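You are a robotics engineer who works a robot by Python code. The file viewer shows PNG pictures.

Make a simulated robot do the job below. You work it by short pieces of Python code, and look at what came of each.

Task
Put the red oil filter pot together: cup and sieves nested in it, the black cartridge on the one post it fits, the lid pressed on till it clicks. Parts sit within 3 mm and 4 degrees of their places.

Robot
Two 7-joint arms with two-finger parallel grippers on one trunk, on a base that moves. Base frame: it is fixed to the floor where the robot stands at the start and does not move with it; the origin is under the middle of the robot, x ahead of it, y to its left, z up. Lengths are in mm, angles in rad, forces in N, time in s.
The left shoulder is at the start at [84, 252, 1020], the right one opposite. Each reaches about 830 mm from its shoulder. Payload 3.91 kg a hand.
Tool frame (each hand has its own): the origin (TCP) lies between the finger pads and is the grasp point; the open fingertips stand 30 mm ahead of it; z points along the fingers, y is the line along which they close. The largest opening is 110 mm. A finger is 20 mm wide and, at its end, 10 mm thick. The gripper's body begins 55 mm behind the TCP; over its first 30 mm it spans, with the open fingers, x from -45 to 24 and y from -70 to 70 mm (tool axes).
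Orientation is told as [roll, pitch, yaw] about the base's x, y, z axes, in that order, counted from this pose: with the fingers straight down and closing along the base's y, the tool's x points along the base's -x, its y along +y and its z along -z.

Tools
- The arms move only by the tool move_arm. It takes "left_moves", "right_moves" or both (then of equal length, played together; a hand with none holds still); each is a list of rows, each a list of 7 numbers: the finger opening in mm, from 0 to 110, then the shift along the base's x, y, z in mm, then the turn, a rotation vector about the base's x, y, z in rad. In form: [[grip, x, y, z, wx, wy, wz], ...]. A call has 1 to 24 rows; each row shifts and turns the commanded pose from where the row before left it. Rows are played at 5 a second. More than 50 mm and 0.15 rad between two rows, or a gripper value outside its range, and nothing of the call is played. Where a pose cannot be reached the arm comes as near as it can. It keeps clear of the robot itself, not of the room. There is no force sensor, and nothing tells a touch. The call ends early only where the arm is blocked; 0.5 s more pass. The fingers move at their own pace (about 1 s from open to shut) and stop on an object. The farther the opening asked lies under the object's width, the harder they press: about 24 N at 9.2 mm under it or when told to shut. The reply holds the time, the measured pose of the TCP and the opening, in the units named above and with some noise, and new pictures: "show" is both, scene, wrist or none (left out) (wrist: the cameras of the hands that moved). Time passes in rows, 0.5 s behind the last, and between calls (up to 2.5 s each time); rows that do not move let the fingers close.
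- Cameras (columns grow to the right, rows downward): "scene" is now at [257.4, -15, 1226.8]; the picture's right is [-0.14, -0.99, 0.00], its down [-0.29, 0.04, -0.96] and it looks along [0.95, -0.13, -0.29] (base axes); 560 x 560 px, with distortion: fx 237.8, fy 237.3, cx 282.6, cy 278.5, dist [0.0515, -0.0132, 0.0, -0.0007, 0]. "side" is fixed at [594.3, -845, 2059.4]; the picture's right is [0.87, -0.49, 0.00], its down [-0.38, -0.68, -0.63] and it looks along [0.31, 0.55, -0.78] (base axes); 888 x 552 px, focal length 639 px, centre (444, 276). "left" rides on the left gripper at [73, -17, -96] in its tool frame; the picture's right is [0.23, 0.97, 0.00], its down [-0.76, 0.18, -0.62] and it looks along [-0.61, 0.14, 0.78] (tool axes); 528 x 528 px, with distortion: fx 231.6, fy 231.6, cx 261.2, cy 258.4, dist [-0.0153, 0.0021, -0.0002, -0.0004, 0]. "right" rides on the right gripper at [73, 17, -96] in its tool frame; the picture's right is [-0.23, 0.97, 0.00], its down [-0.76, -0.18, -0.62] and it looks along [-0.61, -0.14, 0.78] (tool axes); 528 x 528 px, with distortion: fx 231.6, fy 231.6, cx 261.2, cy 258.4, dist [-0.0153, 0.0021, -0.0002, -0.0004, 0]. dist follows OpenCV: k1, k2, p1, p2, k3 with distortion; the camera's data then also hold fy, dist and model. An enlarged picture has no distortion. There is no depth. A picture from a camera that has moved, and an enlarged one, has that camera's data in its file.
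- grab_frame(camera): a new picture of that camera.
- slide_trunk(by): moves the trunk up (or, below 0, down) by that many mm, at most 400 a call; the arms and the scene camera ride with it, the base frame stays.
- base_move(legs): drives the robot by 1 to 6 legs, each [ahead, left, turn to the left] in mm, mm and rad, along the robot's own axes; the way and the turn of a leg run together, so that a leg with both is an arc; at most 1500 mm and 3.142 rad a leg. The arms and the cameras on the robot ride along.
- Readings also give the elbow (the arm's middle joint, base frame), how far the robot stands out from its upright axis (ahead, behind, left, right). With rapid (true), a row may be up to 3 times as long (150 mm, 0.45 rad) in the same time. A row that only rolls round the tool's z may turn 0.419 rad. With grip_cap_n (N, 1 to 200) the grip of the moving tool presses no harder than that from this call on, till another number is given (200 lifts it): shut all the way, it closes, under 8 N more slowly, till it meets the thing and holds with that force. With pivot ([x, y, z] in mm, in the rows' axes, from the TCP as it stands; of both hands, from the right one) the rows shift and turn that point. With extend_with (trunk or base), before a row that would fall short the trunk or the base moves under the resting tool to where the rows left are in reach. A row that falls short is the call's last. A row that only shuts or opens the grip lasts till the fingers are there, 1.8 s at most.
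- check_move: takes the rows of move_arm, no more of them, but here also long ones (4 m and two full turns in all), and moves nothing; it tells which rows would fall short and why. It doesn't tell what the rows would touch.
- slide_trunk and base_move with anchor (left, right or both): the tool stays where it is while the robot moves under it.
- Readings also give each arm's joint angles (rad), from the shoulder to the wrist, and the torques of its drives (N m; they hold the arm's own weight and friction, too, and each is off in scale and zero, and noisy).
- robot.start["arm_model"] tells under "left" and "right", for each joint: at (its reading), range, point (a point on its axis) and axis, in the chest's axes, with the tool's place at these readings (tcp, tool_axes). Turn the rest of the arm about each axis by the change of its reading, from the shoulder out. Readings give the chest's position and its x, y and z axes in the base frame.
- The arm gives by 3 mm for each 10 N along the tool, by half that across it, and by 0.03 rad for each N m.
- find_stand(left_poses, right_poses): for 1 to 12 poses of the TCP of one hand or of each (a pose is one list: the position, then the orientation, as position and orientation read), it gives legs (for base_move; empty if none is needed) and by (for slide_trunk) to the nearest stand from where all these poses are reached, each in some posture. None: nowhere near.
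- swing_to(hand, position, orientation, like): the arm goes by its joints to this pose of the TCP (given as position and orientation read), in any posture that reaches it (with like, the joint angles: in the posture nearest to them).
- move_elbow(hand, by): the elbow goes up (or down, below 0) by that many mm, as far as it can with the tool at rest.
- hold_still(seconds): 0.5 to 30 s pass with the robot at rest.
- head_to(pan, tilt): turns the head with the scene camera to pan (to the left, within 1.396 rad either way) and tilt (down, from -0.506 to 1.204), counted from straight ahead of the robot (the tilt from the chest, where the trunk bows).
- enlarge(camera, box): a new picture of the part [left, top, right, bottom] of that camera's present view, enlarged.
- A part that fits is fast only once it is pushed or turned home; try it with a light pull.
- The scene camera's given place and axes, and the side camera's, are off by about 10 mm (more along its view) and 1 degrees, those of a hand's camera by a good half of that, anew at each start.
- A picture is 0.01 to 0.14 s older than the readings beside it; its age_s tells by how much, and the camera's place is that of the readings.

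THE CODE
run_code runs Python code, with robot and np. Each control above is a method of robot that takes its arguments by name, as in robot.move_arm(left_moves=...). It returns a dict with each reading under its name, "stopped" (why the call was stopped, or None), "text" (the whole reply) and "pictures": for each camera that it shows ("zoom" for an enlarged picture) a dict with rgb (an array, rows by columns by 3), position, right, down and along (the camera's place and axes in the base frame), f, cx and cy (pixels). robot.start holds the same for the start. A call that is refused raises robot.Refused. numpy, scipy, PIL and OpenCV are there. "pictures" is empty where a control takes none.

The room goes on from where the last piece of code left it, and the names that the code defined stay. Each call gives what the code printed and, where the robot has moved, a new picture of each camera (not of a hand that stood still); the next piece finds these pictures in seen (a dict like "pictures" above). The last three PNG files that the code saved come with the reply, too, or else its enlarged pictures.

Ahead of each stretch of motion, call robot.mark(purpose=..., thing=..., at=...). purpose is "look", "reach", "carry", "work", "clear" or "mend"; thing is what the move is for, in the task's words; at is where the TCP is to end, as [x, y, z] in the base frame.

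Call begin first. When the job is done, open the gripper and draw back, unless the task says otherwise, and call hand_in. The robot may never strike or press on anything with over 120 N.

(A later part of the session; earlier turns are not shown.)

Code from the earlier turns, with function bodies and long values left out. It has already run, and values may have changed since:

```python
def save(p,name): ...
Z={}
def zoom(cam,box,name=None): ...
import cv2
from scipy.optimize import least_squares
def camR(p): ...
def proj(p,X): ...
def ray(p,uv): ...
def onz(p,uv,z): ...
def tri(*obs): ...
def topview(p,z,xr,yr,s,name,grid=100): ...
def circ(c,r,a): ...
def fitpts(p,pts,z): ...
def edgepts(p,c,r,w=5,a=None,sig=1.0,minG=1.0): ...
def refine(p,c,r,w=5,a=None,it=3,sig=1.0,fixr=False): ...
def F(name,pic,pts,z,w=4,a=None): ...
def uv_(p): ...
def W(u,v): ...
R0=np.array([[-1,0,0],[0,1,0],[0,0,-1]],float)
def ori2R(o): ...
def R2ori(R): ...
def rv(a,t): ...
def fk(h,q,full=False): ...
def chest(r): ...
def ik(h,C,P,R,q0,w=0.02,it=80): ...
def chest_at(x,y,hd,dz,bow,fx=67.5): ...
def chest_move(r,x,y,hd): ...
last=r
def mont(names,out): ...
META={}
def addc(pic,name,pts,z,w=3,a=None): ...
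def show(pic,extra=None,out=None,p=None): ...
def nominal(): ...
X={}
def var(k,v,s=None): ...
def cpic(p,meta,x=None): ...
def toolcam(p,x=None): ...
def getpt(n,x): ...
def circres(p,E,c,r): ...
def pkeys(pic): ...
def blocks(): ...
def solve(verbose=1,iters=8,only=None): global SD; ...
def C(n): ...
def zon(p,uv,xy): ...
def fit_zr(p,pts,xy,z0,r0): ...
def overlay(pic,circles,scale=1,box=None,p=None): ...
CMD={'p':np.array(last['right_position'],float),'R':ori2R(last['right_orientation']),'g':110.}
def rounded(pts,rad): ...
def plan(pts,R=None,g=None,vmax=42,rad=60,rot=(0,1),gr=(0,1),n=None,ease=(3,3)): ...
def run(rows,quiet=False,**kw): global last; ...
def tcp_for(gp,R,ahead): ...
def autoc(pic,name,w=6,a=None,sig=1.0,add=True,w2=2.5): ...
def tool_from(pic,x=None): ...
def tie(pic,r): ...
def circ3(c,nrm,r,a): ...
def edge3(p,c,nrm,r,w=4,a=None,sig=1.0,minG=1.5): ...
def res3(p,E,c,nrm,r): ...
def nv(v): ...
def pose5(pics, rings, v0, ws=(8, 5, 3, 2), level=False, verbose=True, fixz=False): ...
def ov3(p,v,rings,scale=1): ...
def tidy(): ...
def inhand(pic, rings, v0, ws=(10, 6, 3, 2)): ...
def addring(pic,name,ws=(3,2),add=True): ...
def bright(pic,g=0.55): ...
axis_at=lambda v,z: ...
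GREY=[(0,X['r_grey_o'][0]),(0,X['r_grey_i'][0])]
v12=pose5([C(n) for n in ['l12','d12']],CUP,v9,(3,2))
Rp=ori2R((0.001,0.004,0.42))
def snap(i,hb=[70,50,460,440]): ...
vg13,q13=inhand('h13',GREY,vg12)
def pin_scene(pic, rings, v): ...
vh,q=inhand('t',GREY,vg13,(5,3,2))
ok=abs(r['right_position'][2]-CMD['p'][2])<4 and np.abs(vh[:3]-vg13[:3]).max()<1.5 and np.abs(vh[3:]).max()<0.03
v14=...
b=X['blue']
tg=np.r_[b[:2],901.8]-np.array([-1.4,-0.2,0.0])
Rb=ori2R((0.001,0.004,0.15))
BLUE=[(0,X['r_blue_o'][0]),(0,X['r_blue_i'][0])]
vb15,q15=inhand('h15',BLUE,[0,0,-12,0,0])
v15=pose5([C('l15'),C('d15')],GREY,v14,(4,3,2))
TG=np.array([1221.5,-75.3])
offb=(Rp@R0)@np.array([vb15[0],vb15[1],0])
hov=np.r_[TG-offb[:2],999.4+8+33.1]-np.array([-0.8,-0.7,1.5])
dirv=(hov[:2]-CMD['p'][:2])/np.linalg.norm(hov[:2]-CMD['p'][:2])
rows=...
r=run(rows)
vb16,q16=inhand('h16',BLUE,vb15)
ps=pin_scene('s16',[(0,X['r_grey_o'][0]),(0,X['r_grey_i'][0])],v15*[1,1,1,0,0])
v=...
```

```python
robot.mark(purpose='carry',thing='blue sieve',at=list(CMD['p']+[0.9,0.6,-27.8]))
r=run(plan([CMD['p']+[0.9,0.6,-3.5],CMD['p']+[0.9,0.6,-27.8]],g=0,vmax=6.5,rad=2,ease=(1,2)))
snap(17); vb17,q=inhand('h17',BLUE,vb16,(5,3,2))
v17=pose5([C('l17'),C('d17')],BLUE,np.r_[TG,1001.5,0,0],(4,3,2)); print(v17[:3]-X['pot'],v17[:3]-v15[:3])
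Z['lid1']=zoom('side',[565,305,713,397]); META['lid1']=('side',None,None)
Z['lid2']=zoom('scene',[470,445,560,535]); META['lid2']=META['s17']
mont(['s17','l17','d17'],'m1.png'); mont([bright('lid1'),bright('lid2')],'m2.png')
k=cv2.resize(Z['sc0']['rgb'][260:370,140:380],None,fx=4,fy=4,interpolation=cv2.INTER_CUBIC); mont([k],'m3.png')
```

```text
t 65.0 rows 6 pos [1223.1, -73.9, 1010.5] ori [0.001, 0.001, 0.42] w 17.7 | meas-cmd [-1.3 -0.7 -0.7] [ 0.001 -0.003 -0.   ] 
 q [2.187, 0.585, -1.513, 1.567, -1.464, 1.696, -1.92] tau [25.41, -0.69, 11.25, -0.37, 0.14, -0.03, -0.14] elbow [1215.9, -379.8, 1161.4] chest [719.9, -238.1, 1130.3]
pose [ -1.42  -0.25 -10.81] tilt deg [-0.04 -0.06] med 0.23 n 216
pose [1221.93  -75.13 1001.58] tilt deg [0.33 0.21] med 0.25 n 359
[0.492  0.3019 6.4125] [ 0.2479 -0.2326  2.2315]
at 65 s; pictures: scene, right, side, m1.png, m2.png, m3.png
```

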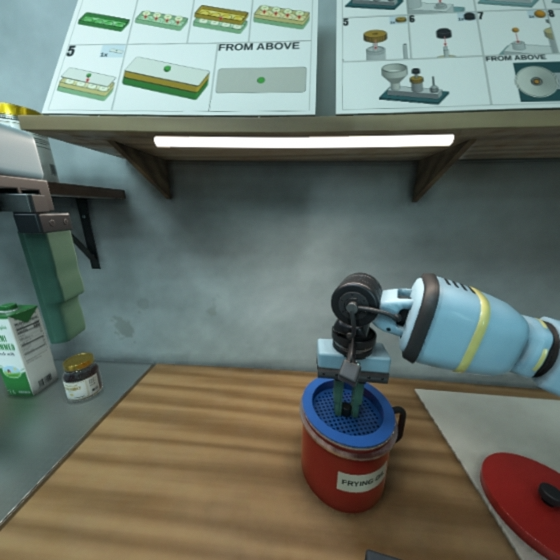

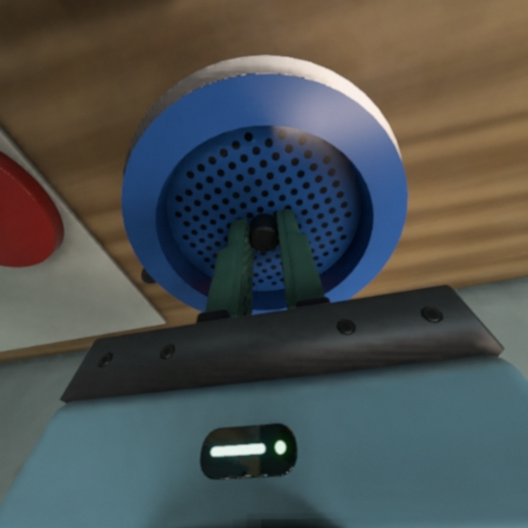

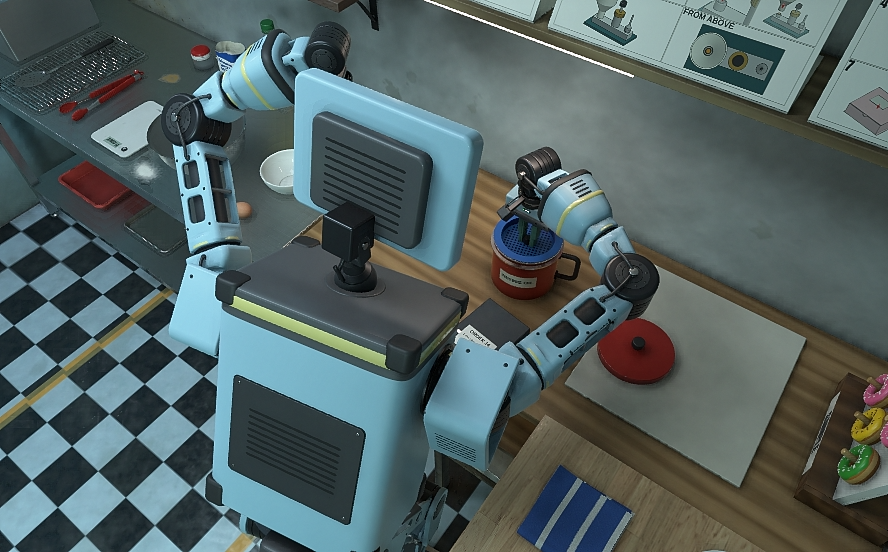

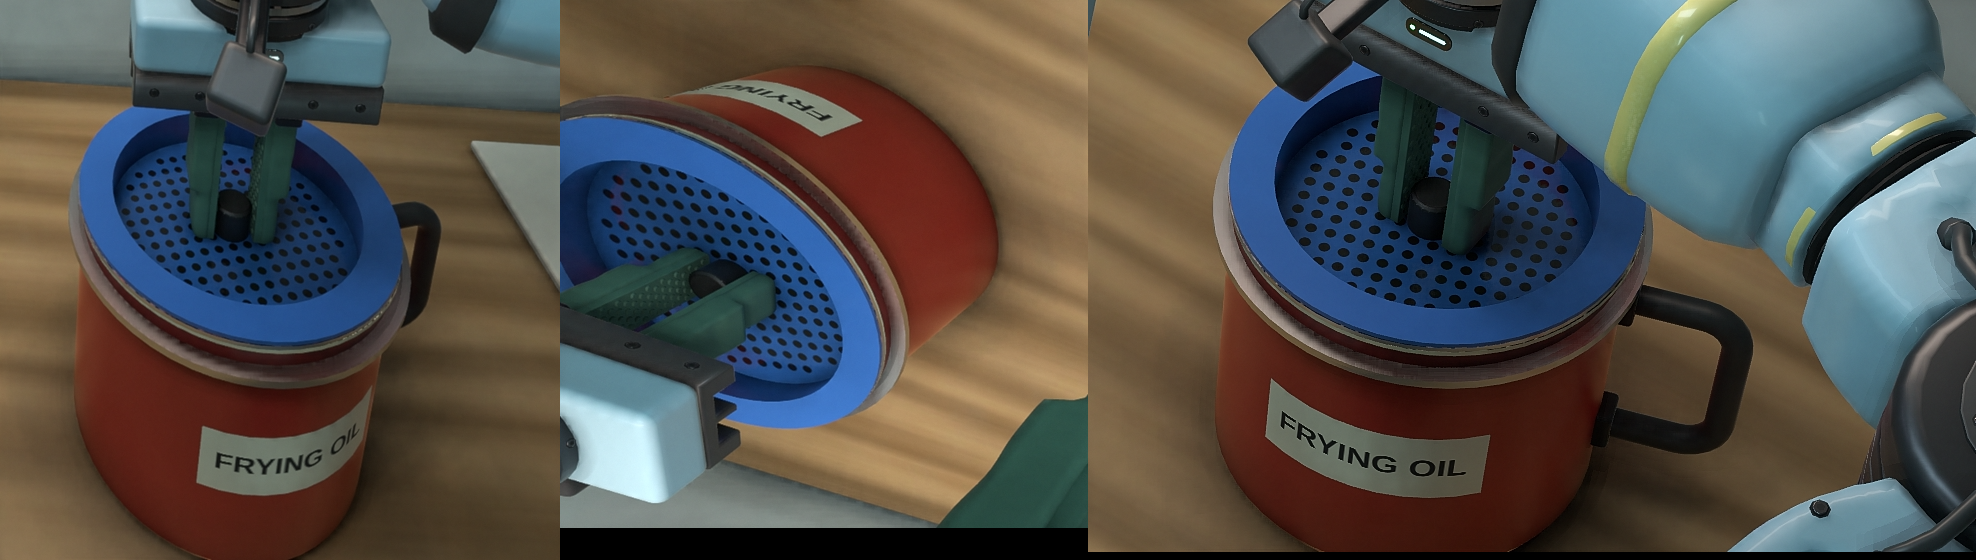

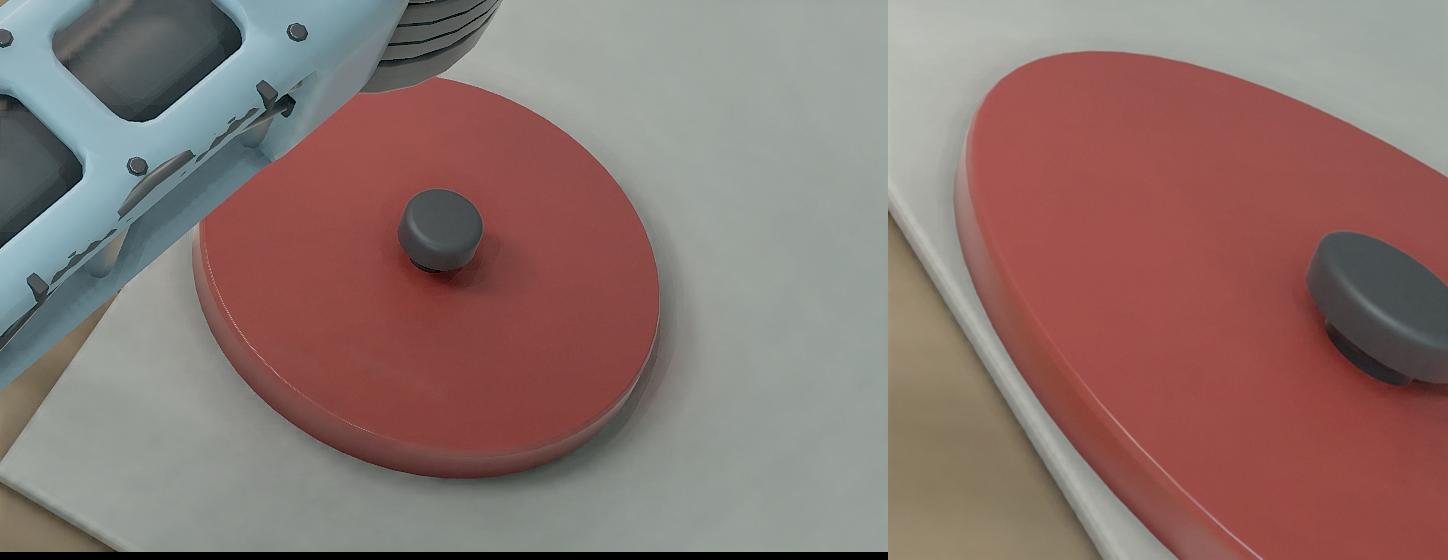

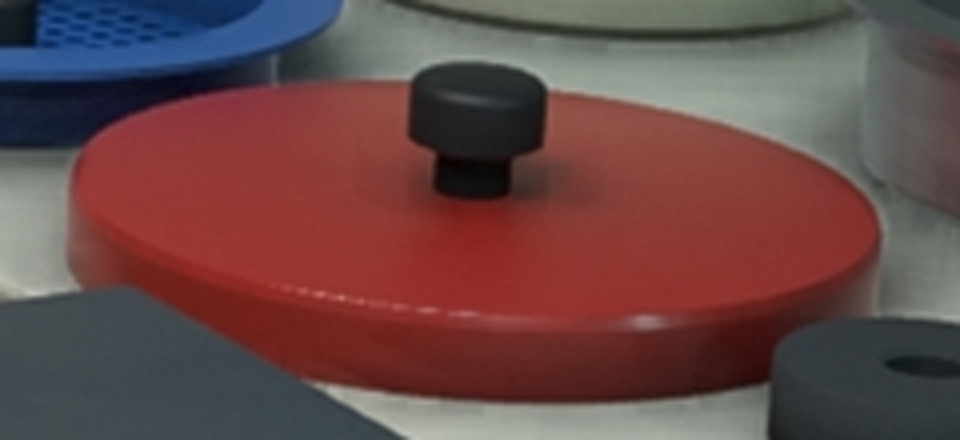

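```python
lk=X['lidk']; print(lk)
ln=['lid0','s4lid','h2lid','sc0','h1']
def silfit(pics,c0,R,z0,z1,ws=(6,4,2.5)):
    # near half: lower edge at z0; far half: upper edge at z1
    v=np.array([c0[0],c0[1],R,z0,z1],float)
    for w in ws:
        O=[]
        for p in pics:
            d=p['position'][:2]-v[:2]; a0=np.arctan2(d[1],d[0])
            O.append((p,edge3(p,np.r_[v[:2],v[3]],[0,0,1],v[2],w,a=a0+np.linspace(-1.2,1.2,60)),3))
            O.append((p,edge3(p,np.r_[v[:2],v[4]],[0,0,1],v[2],w,a=a0+np.pi+np.linspace(-1.45,1.45,60)),4))
        f=lambda u:np.concatenate([res3(p,E,np.r_[u[:2],u[k]],[0,0,1],u[2]) for p,E,k in O if len(E)])
        s=least_squares(f,v,loss='cauchy',f_scale=0.7); v=s.x
    print(v.round(2),np.median(np.abs(s.fun)).round(2),len(s.fun)); return v
vl=silfit([C(n) for n in ln],lk,81.5,867.5,884)
vk=silfit([C(n) for n in ln],lk,14,894.5,906)
po=X['pot']; vr=silfit([C(n) for n in ['pot0','s4pot','h2pot','l2pot']],po,82,984,987.5,(4,3,2))
print(fit_zr(C('pot0'),[(420,348),(300,322),(540,313),(215,240)],po,985,76))
mont([overlay('lid0',[(np.r_[vl[:2],vl[3]],vl[2]),(np.r_[vl[:2],vl[4]],vl[2]),(np.r_[vk[:2],vk[3]],vk[2]),(np.r_[vk[:2],vk[4]],vk[2])]),overlay('sc0',[(np.r_[vl[:2],vl[3]],vl[2]),(np.r_[vl[:2],vl[4]],vl[2]),(np.r_[vl[:2],vl[4]+1],8)],3,(140,260,380,370))],'m1.png')
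mont([overlay('pot0',[(np.r_[vr[:2],vr[3]],vr[2]),(np.r_[vr[:2],vr[4]],vr[2])]),overlay('sc1',[(np.r_[vr[:2],vr[3]],vr[2]),(np.r_[vr[:2],vr[4]],vr[2])],3,(90,140,350,250))],'m2.png')
```

```text
[1316.3097 -378.6822  907.0391]
[1316.18 -379.33   81.39  867.67  884.87] 0.48 466
[1316.32 -379.23   13.48  896.25  908.25] 0.5 525
[1221.39  -75.46   82.85  987.14  986.85] 0.2 404
(np.float64(986.7), np.float64(150.3), np.float64(3.1))
at 65 s; pictures: m1.png, m2.png
```

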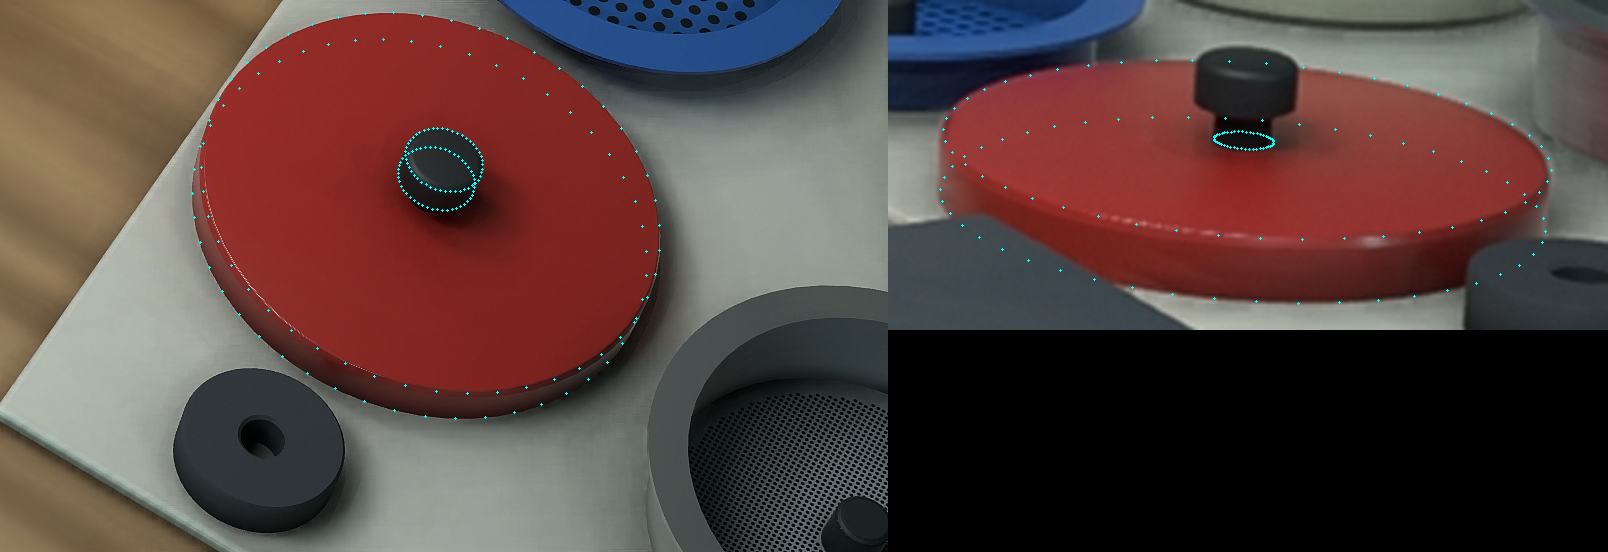

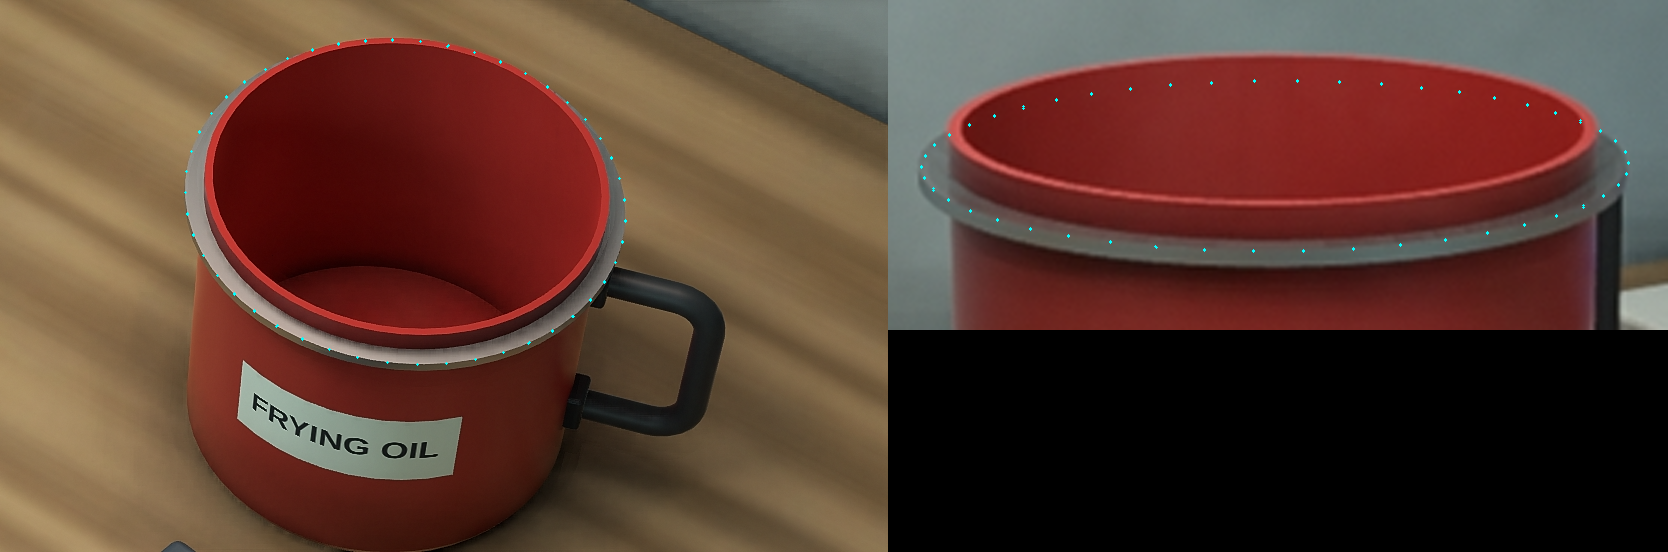

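```python
robot.mark(purpose='clear',thing='blue sieve',at=list(CMD['p']))
r=run([[40,0,0,0,0,0,0]])
tg=np.r_[vl[:2],917.2]-np.array([-1.0,-0.3,0.0])
dirv=(tg[:2]-CMD['p'][:2])/np.linalg.norm(tg[:2]-CMD['p'][:2])
rows=plan([np.r_[CMD['p'][:2],1080],np.r_[tg[:2]-dirv*110,1060],np.r_[tg[:2],995],tg],None,48,vmax=42,rad=[35,60,45],ease=(3,4))
print(len(rows),robot.check_move(right_moves=rows)['text']); print((CMD['p']+np.cumsum(np.array(rows)[:,1:4],0)).round(0).tolist())
robot.mark(purpose='reach',thing='lid',at=list(tg))
r=run(rows+[[0,0,0,0,0,0,0]])
snap(18); Z['h18k']=zoom('right',[195,165,335,305]); META['h18k']=META['h18']
v18=pose5([C('l18'),C('d18')],BLUE,v17,(4,3,2)); print(v18[:3]-X['pot'])
LID=[(0,81.4)]
vl18,q18=inhand('h18',LID,[0,0,-32.3,0,0])
mont([ov3(q18,vl18,LID),'h18k'],'m1.png'); mont(['d18','s18'],'m2.png')
```

```text
t 65.5 rows 1 pos [1223.0, -73.9, 1010.5] ori [0.0, 0.001, 0.42] w 39.9 | meas-cmd [-1.4 -0.7 -0.7] [ 0.    -0.003  0.   ] 
 q [2.187, 0.585, -1.515, 1.569, -1.464, 1.696, -1.92] tau [24.68, -0.34, 11.73, -0.28, 0.15, -0.02, -0.06] elbow [1215.9, -379.8, 1161.4] chest [719.9, -238.1, 1130.2]
15 every row is in reach
[[1224.0, -73.0, 1021.0], [1224.0, -73.0, 1041.0], [1227.0, -81.0, 1069.0], [1238.0, -117.0, 1076.0], [1249.0, -155.0, 1072.0], [1261.0, -193.0, 1068.0], [1272.0, -231.0, 1064.0], [1284.0, -269.0, 1055.0], [1295.0, -304.0, 1040.0], [1305.0, -338.0, 1021.0], [1313.0, -367.0, 995.0], [1317.0, -378.0, 965.0], [1317.0, -379.0, 941.0], [1317.0, -379.0, 925.0], [1317.0, -379.0, 917.0]]
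t 69.6 rows 16 pos [1315.0, -379.6, 917.5] ori [0.003, -0.001, 0.42] w 26.9 | meas-cmd [-2.2 -0.6  0.3] [ 0.004 -0.004 -0.   ] 
 q [1.946, 1.41, -1.508, 1.848, -1.597, 1.532, -2.475] tau [13.74, 1.27, 11.83, 0.9, 0.0, 0.01, -0.01] elbow [1148.8, -637.2, 1116.9] chest [719.1, -239.6, 1136.1]
pose [1221.98  -75.08 1001.42] tilt deg [0.2  0.15] med 0.24 n 484
[0.5435 0.3535 6.2544]
pose [  0.22   0.2  -33.29] tilt deg [-0.39  0.64] med 0.23 n 120
at 70 s; pictures: scene, right, side, m1.png, m2.png
```

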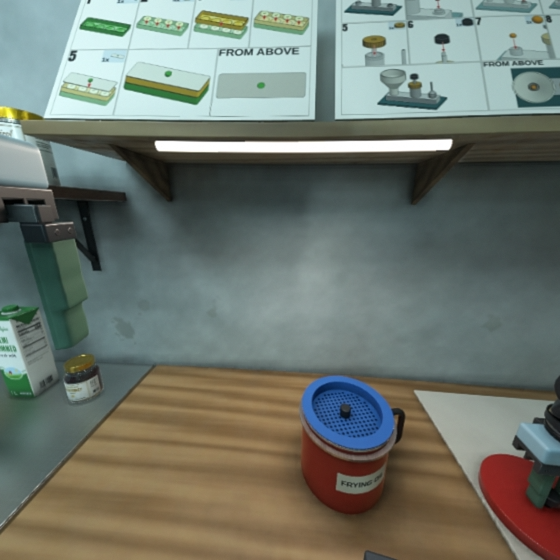

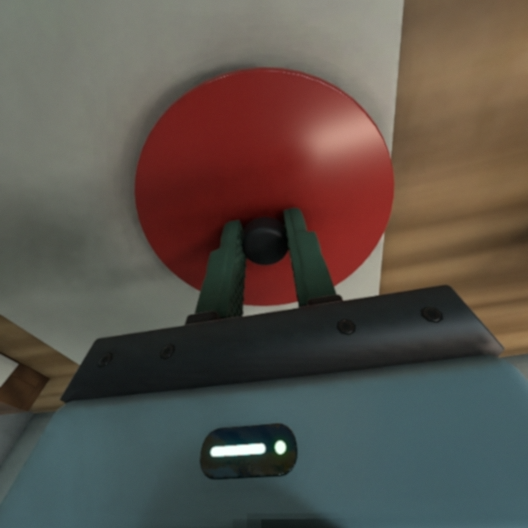

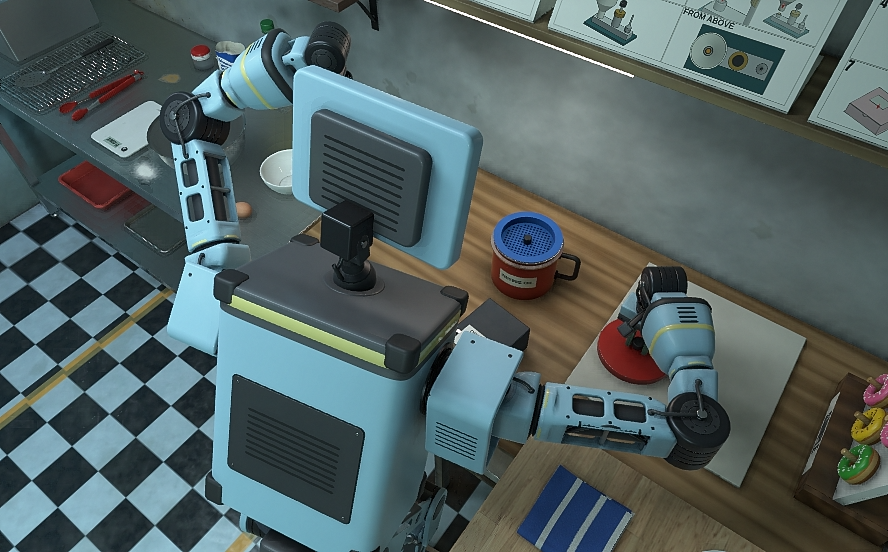

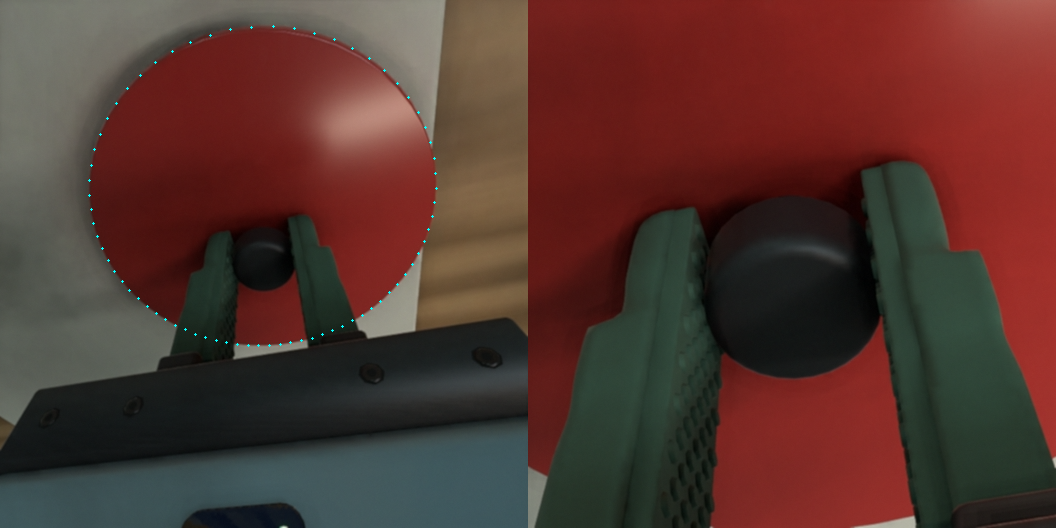

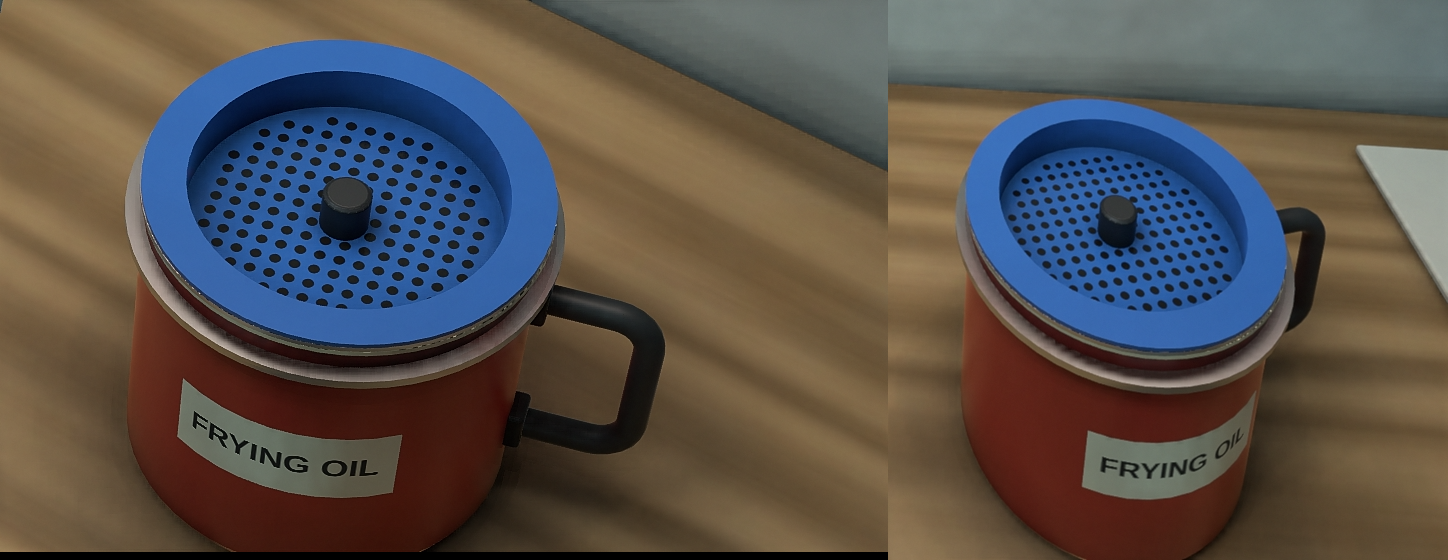

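```python
TG=np.array([1221.8,-75.3])
hov=np.r_[TG,1057.2]-np.array([-1.0,-0.8,1.0])
dirv=(hov[:2]-CMD['p'][:2])/np.linalg.norm(hov[:2]-CMD['p'][:2])
rows=plan([np.r_[CMD['p'][:2],1035],np.r_[CMD['p'][:2]+dirv*100,1095],np.r_[hov[:2],1098],hov],None,0,vmax=34,rad=[45,55,40],ease=(4,4))
print(len(rows),robot.check_move(right_moves=rows)['text']); print((CMD['p']+np.cumsum(np.array(rows)[:,1:4],0)).round(0).tolist())
robot.mark(purpose='carry',thing='lid',at=list(hov-[0,0,20]))
r=run(rows)
snap(19); vl19,q19=inhand('h19',LID,vl18,(5,3,2))
mont(['s19','l19','d19'],'m1.png')
```

```text
18 every row is in reach
[[1317.0, -379.0, 924.0], [1317.0, -379.0, 937.0], [1317.0, -379.0, 957.0], [1317.0, -379.0, 984.0], [1316.0, -375.0, 1017.0], [1311.0, -358.0, 1045.0], [1303.0, -332.0, 1065.0], [1294.0, -303.0, 1080.0], [1284.0, -273.0, 1090.0], [1275.0, -241.0, 1095.0], [1265.0, -209.0, 1096.0], [1255.0, -177.0, 1097.0], [1245.0, -145.0, 1097.0], [1235.0, -113.0, 1097.0], [1227.0, -89.0, 1092.0], [1224.0, -77.0, 1076.0], [1223.0, -75.0, 1063.0], [1223.0, -75.0, 1056.0]]
t 73.6 rows 18 pos [1220.6, -75.1, 1054.7] ori [0.003, -0.001, 0.42] w 26.9 | meas-cmd [-2.2 -0.6 -1.5] [ 0.004 -0.004 -0.   ] 
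 q [2.267, 0.574, -1.525, 1.541, -1.395, 1.733, -1.929] tau [24.99, -0.35, 11.97, -0.44, 0.05, -0.18, -0.03] elbow [1210.6, -377.2, 1187.8] chest [720.5, -239.0, 1135.5]
pose [  0.83  -0.59 -33.12] tilt deg [-0.16 -0.15] med 0.16 n 118
at 74 s; pictures: scene, right, side, m1.png
```

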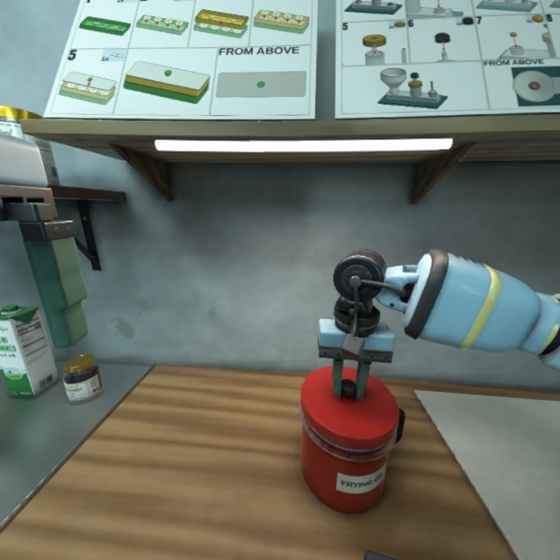

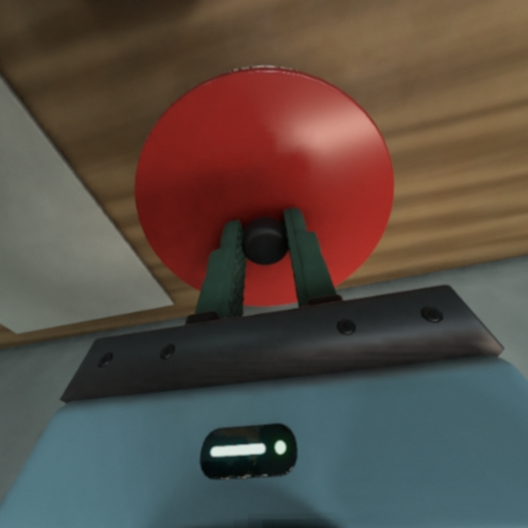

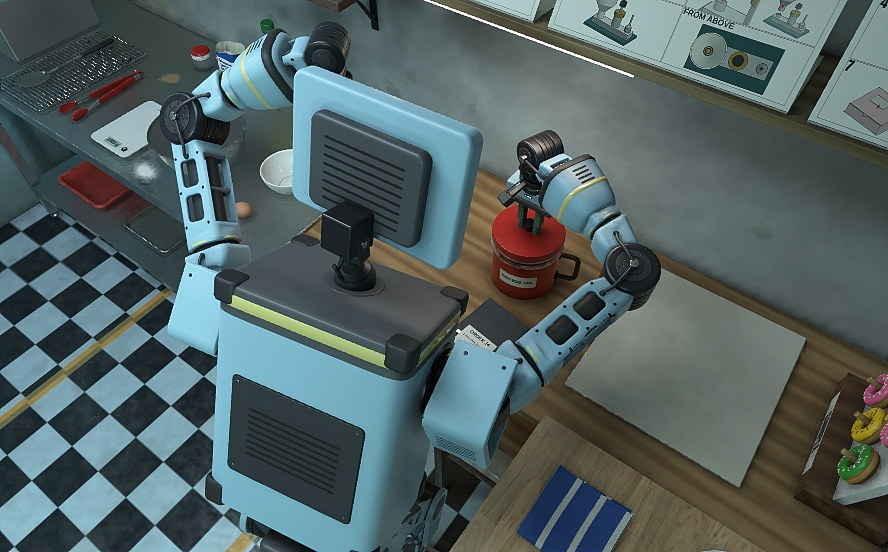

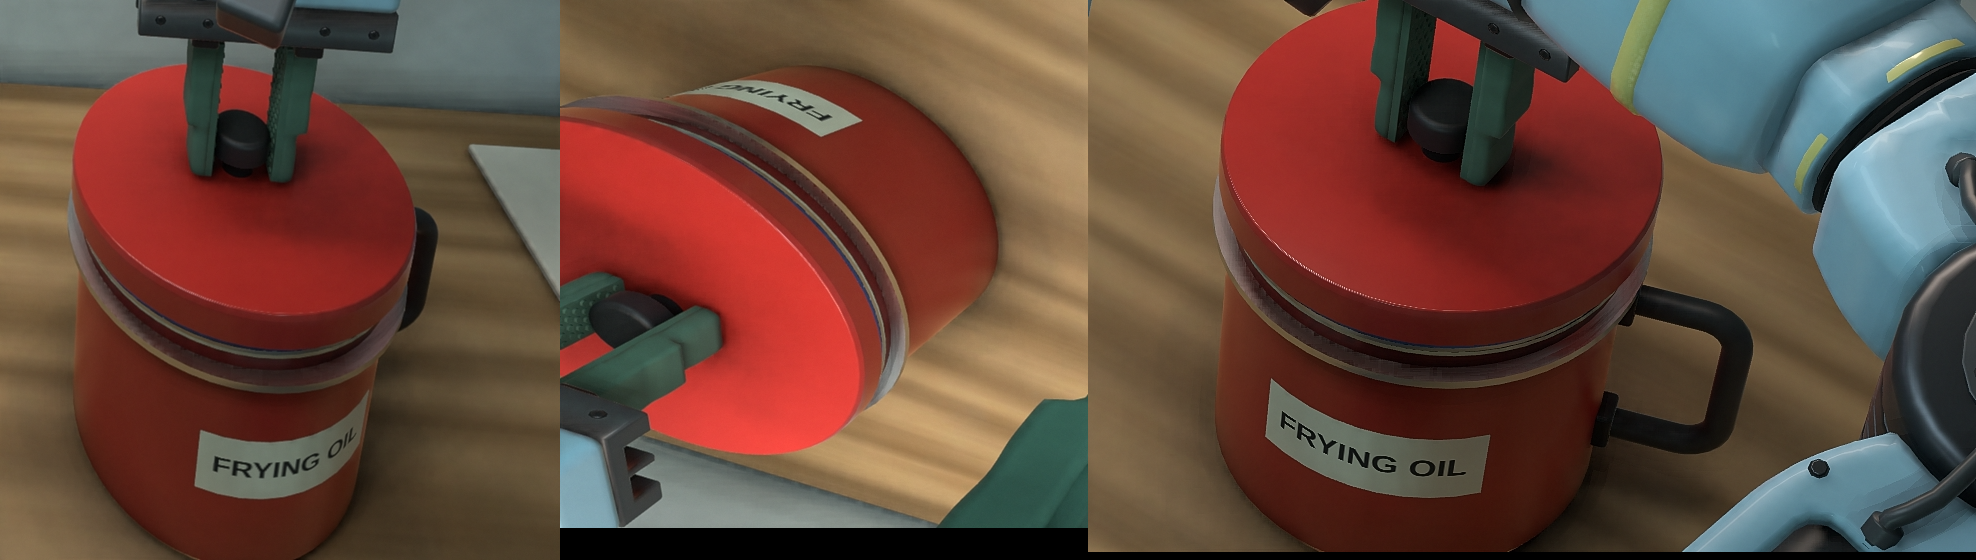

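```python
def pin_label(pic,uvs):
    p=C(pic); d=(np.array(uvs)-proj(p,[X['labT'],X['labB']])).mean(0); p['cx']+=d[0]; p['cy']+=d[1]; print('label shift',d.round(1)); return p
def match_shift(pic,ref,box):
    a=cv2.cvtColor(Z[ref]['rgb'],cv2.COLOR_RGB2GRAY)[box[1]:box[3],box[0]:box[2]]; b=cv2.cvtColor(Z[pic]['rgb'],cv2.COLOR_RGB2GRAY)
    m=cv2.matchTemplate(b,a,cv2.TM_CCOEFF_NORMED); y,x=np.unravel_index(m.argmax(),m.shape)
    sx=0.5*(m[y,x-1]-m[y,x+1])/(m[y,x-1]-2*m[y,x]+m[y,x+1]); sy=0.5*(m[y-1,x]-m[y+1,x])/(m[y-1,x]-2*m[y,x]+m[y+1,x])
    return np.array([x+sx-box[0],y+sy-box[1]]).round(2),round(float(m.max()),3)
print('pot shift side',match_shift('d19','d7',(170,370,410,505)),'left',match_shift('l19','l7',(160,72,310,140)))
def lidpose(pics,v0,ws=(5,3,2),R=81.39,h=17.2,level=False):
    v=np.array(v0,float)  # v: centre of the skirt's lower edge
    for w in ws:
        O=[]
        for p in pics:
            d=p['position'][:2]-v[:2]; a0=np.arctan2(d[1],d[0])
            O.append((p,edge3(p,v[:3],nv(v),R,w,a=a0+np.linspace(-1.25,1.25,70)),0))
            O.append((p,edge3(p,v[:3]+h*nv(v),nv(v),R,w,a=a0+np.pi+np.linspace(-1.6,1.6,70)),h))
        f=lambda u:np.concatenate([res3(p,E,u[:3]+k*nv(u),nv(u),R) for p,E,k in O if len(E)]+[u[3:]*(1e4 if level else 1)])
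        s=least_squares(f,v,loss='cauchy',f_scale=0.6,x_scale=[1,1,1,.01,.01]); v=s.x
    print('lid lower edge',v[:3].round(2),'off pot axis',(v[:2]-X['pot'][:2]).round(2),'tilt',np.degrees(v[3:]).round(2),'med',np.median(np.abs(s.fun)).round(2),len(s.fun)); return v
d,_=match_shift('s19','s9',(190,385,340,470)); ps=pin_label('s19',proj(C('s9'),[X['labT'],X['labB']])+d)
for pics in ([C('l19'),C('d19')],[C('l19'),C('d19'),ps]):
    v19=lidpose(pics,[1221.8,-75.3,1006.5,0,0]); lidpose(pics,v19,level=True)
mont([ov3(p,v19,[(0,81.39),(17.2,81.39)]) for p in (C('l19'),ps,C('d19'))],'m1.png')
```

```text
pot shift side (array([-0.,  0.]), 0.998) left (array([ 0.25, -0.01]), 0.997)
label shift [ 0.2 -0.7]
lid lower edge [1221.33  -75.63 1005.13] off pot axis [-0.11 -0.19] tilt [-0.83  0.09] med 0.55 171
lid lower edge [1221.33  -75.56 1005.09] off pot axis [-0.1  -0.13] tilt [-0.8  0. ] med 0.52 171
lid lower edge [1221.44  -75.46 1005.09] off pot axis [ 0.01 -0.02] tilt [-0.75 -0.16] med 0.47 286
lid lower edge [1221.42  -75.44 1005.05] off pot axis [-0.01 -0.  ] tilt [-0.75 -0.  ] med 0.5 281
at 74 s; pictures: m1.png
```

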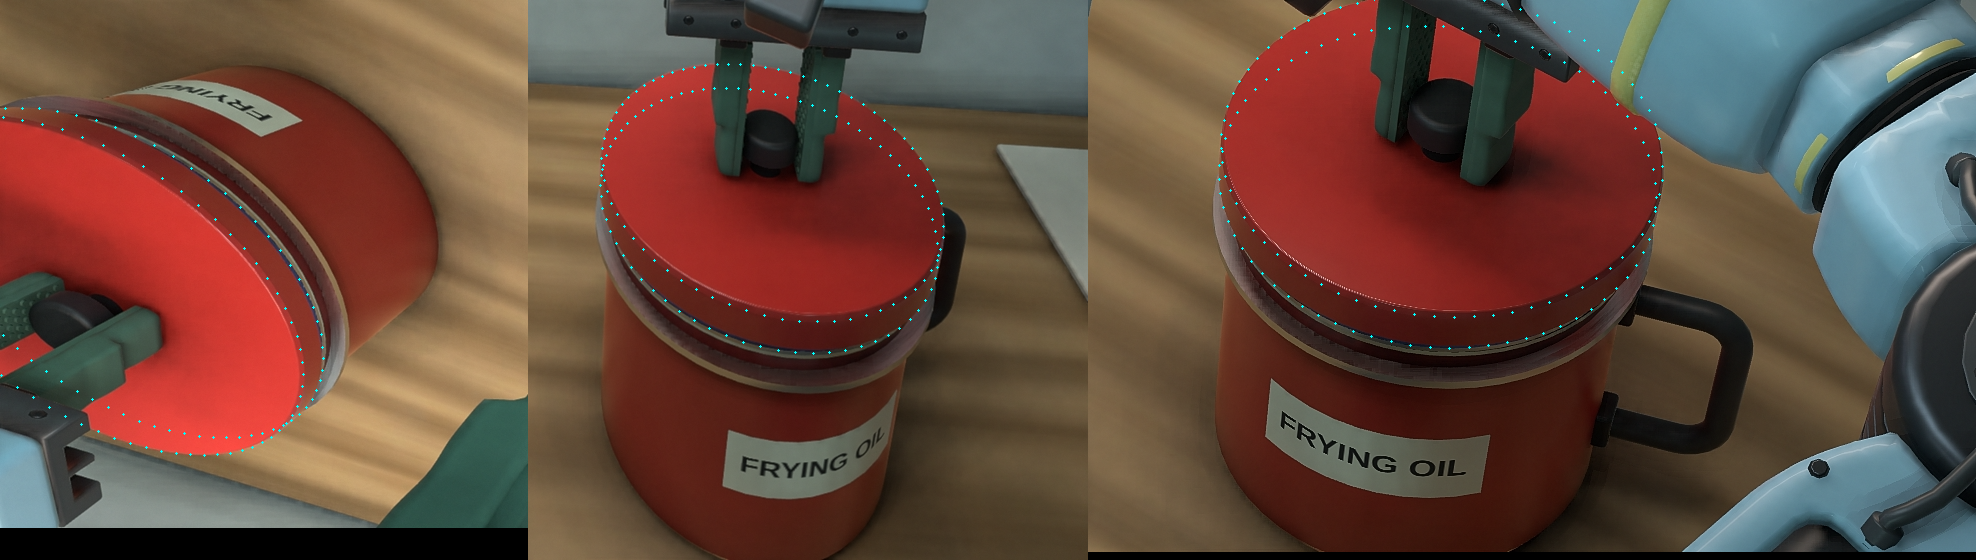

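```python
def red(p):
    q=dict(p); im=p['rgb'].astype(float); rr=np.clip((im[...,0]-im[...,1])/(im[...,0]+im[...,1]+10),0,0.42)/0.42*200
    q['rgb']=np.repeat(rr[...,None],3,-1).astype(np.uint8); return q
pics=[C('l19'),C('d19'),ps]
v19=lidpose([red(p) for p in pics],[1221.6,-75.3,1006.8,0,0],ws=(3,2.5,2))
v19b=lidpose(pics,[1221.6,-75.3,1006.8,0,0],ws=(2,1.5,1.5))
vk19=silfit(pics,[1221.6,-75.3],13.5,1035.4,1047.4,(3,2,2)); print(vk19[:2]-X['pot'][:2], 'skirt z from knob',vk19[3:]-(vk[3:]-vl[3]))
print('tool',tool_from('h19')[0],last['right_orientation'])
mont([ov3(p,v19,[(0,81.39),(17.2,81.39)],2)[a:a+560,b:b+640] for p,(a,b) in zip((C('l19'),ps,C('d19')),[(200,100),(260,130),(260,260)])],'m1.png')
```

```text
lid lower edge [1221.44  -75.53 1005.79] off pot axis [ 0.   -0.09] tilt [-0.1  -0.18] med 0.28 323
lid lower edge [1221.08  -75.51 1006.11] off pot axis [-0.36 -0.07] tilt [ 0.15 -0.29] med 0.29 259
[1221.1   -75.83   13.31 1034.76 1046.96] 0.26 225
[-0.33   -0.3925] skirt z from knob [1006.1744 1006.3721]
tool [1221.1381  -74.6628 1055.6714] [0.003, -0.001, 0.42]
at 74 s; pictures: m1.png
```

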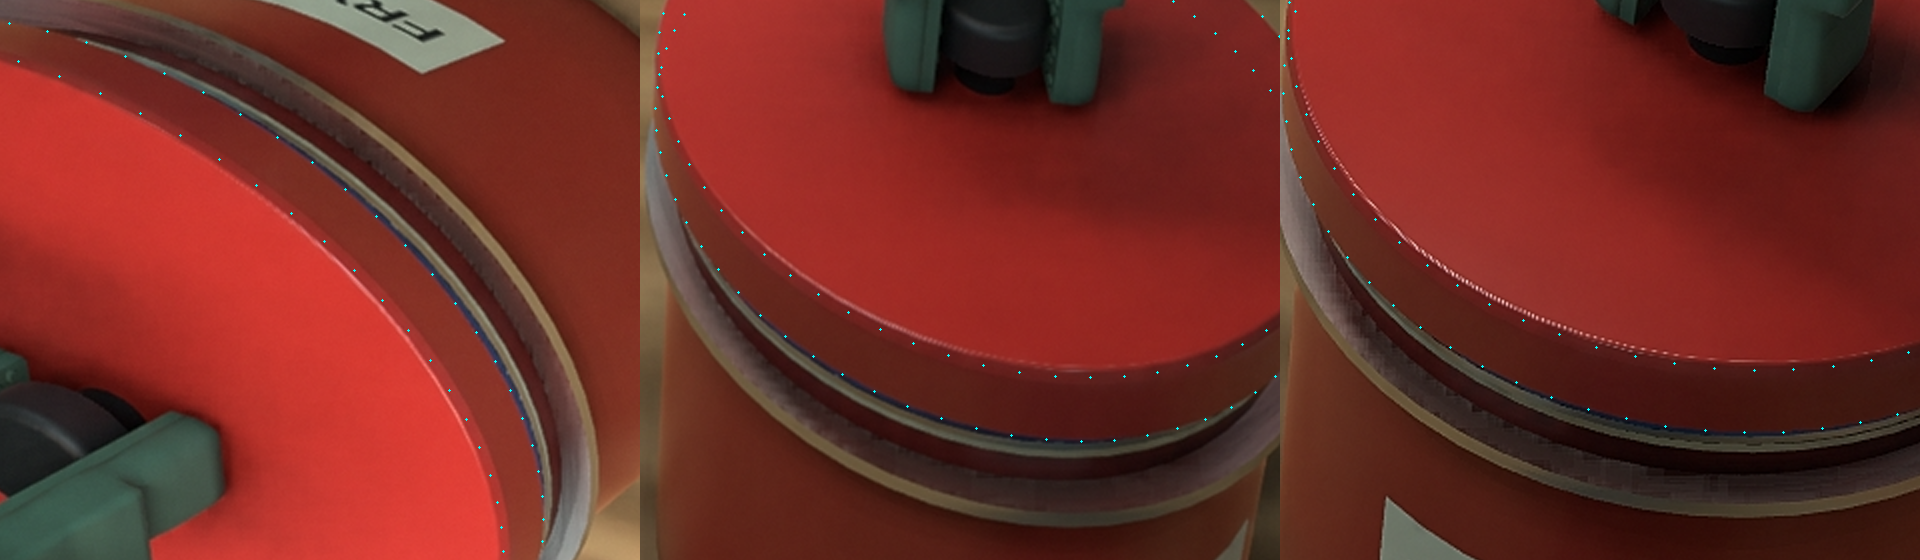

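```python
tau0=np.array(last['right_joint torques'])
robot.mark(purpose='carry',thing='lid',at=list(CMD['p']+[0.3,0.25,-19]))
r=run(plan([CMD['p']+[0.3,0.25,-2],CMD['p']+[0.3,0.25,-19]],g=0,vmax=5.5,rad=1,ease=(1,1)))
def lidcheck(i,z0):
    snap(i); vh,q=inhand(f'h{i}',LID,vl19,(5,3,2))
    pics=[C(f'l{i}'),C(f'd{i}')]
    k=silfit(pics,[1221.6,-75.3],13.4,z0+28.6,z0+40.6,(5,3,2)); zz=k[3:]-(vk[3:]-vl[3]); print('knob off',k[:2]-X['pot'][:2],'skirt z',zz)
    v=lidpose([red(p) for p in pics],[1221.6,-75.3,zz.mean(),0,0],ws=(3,2.5,2))
    print('pot shift side',match_shift(f'd{i}','d7',(170,390,410,505)))
    return v
def force(r,t0):
    cp,cR=chest(r); p,R,pts,axs=fk('right',r['right_joint angles'],True); J=(np.cross(axs,p-pts)@cR.T)/1000
    dt=np.array(r['right_joint torques'])-t0; return np.linalg.lstsq(J[:4],-dt[:4],rcond=None)[0].round(1), round(float(-dt[:4]@J[:4,2]/(J[:4,2]@J[:4,2])),1)
v20=lidcheck(20,989); print(force(r,tau0))
mont(['s20','l20','d20'],'m1.png')
```

```text
t 75.1 rows 5 pos [1221.9, -75.7, 1037.8] ori [0.003, -0.001, 0.42] w 26.9 | meas-cmd [-1.2 -1.5  0.6] [ 0.004 -0.004 -0.   ] 
 q [2.238, 0.581, -1.534, 1.555, -1.417, 1.707, -1.927] tau [24.12, -0.41, 10.68, -1.35, -0.29, -0.15, -0.07] elbow [1211.5, -382.7, 1178.4] chest [720.1, -239.1, 1135.5]
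pose [ -0.07   0.03 -33.29] tilt deg [-0.59  0.32] med 0.22 n 109
[1221.86  -75.67   13.33 1017.26 1029.33] 0.23 141
knob off [ 0.4268 -0.2368] skirt z [988.6722 988.7455]
lid lower edge [1221.79  -75.64  988.44] off pot axis [ 0.36 -0.2 ] tilt [0.26 0.02] med 0.25 193
pot shift side (array([ 0.19, -0.08]), 0.99)
(array([-3.6, -3.5,  3.4]), 2.4)
at 75 s; pictures: scene, right, side, m1.png
```

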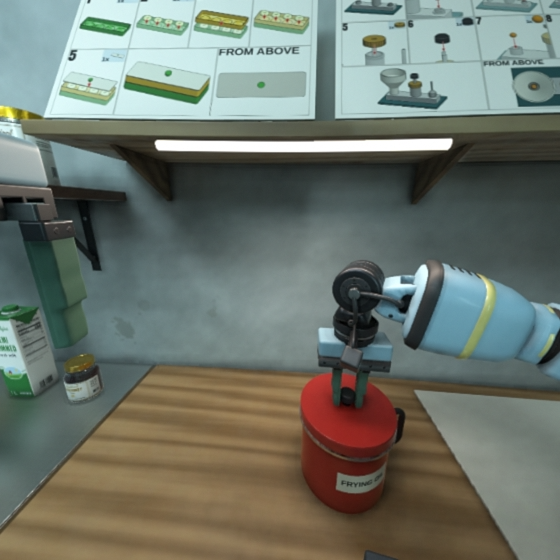

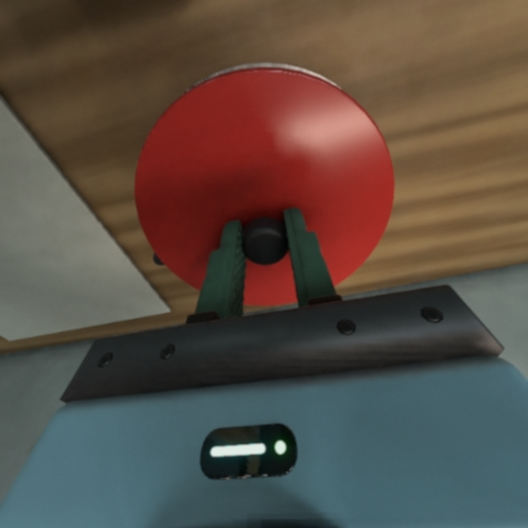

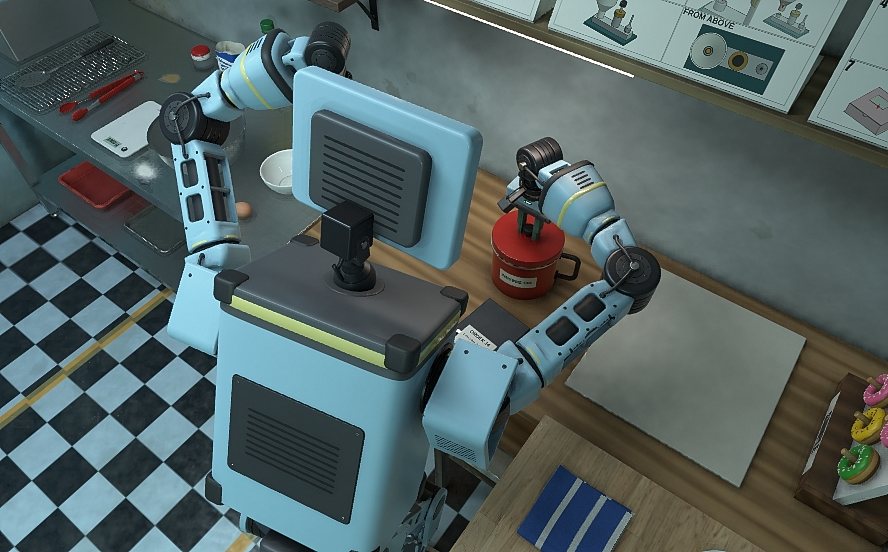

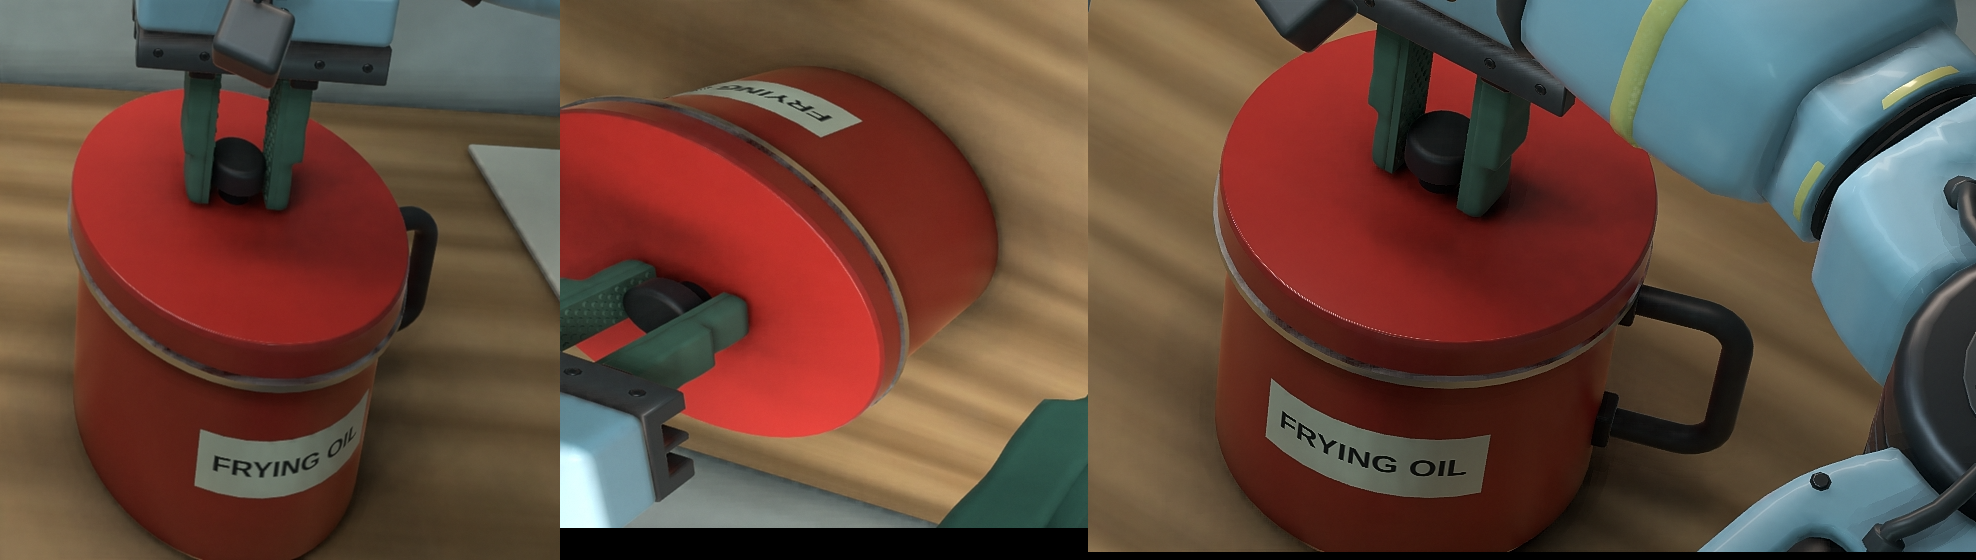

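```python
zc=CMD['p'][2]
robot.mark(purpose='work',thing='lid',at=list(CMD['p']+[0,0,-2]))
r=run([[0,0,0,-3,0,0,0],[0,0,0,-3,0,0,0],[0,0,0,-3,0,0,0],[0,0,0,-2,0,0,0]])
v21=lidcheck(21,987); print(force(r,tau0))
mont(['s21','l21','d21'],'m1.png')
```

```text
t 76.1 rows 4 pos [1221.0, -73.8, 1034.9] ori [0.007, -0.005, 0.419] w 26.9 | meas-cmd [-2.1  0.5  8.7] [ 0.009 -0.006 -0.001] 
 q [2.246, 0.585, -1.555, 1.56, -1.412, 1.684, -1.927] tau [13.98, -0.25, 2.57, -0.45, -0.17, -0.46, -0.1] elbow [1213.3, -382.0, 1183.3] chest [718.3, -238.6, 1135.0]
pose [ -0.11  -0.05 -32.5 ] tilt deg [-0.57  0.77] med 0.22 n 109
[1220.56  -76.69   13.93 1017.62 1028.47] 0.18 88
knob off [-0.8718 -1.2545] skirt z [989.0362 987.8825]
lid lower edge [1224.18  -74.16  986.16] off pot axis [2.74 1.27] tilt [-0.48 -0.27] med 0.31 121
pot shift side (array([ 0.21, -0.09]), 0.989)
(array([-4. , -1.6, 25.1]), 24.4)
at 76 s; pictures: scene, side, m1.png
```

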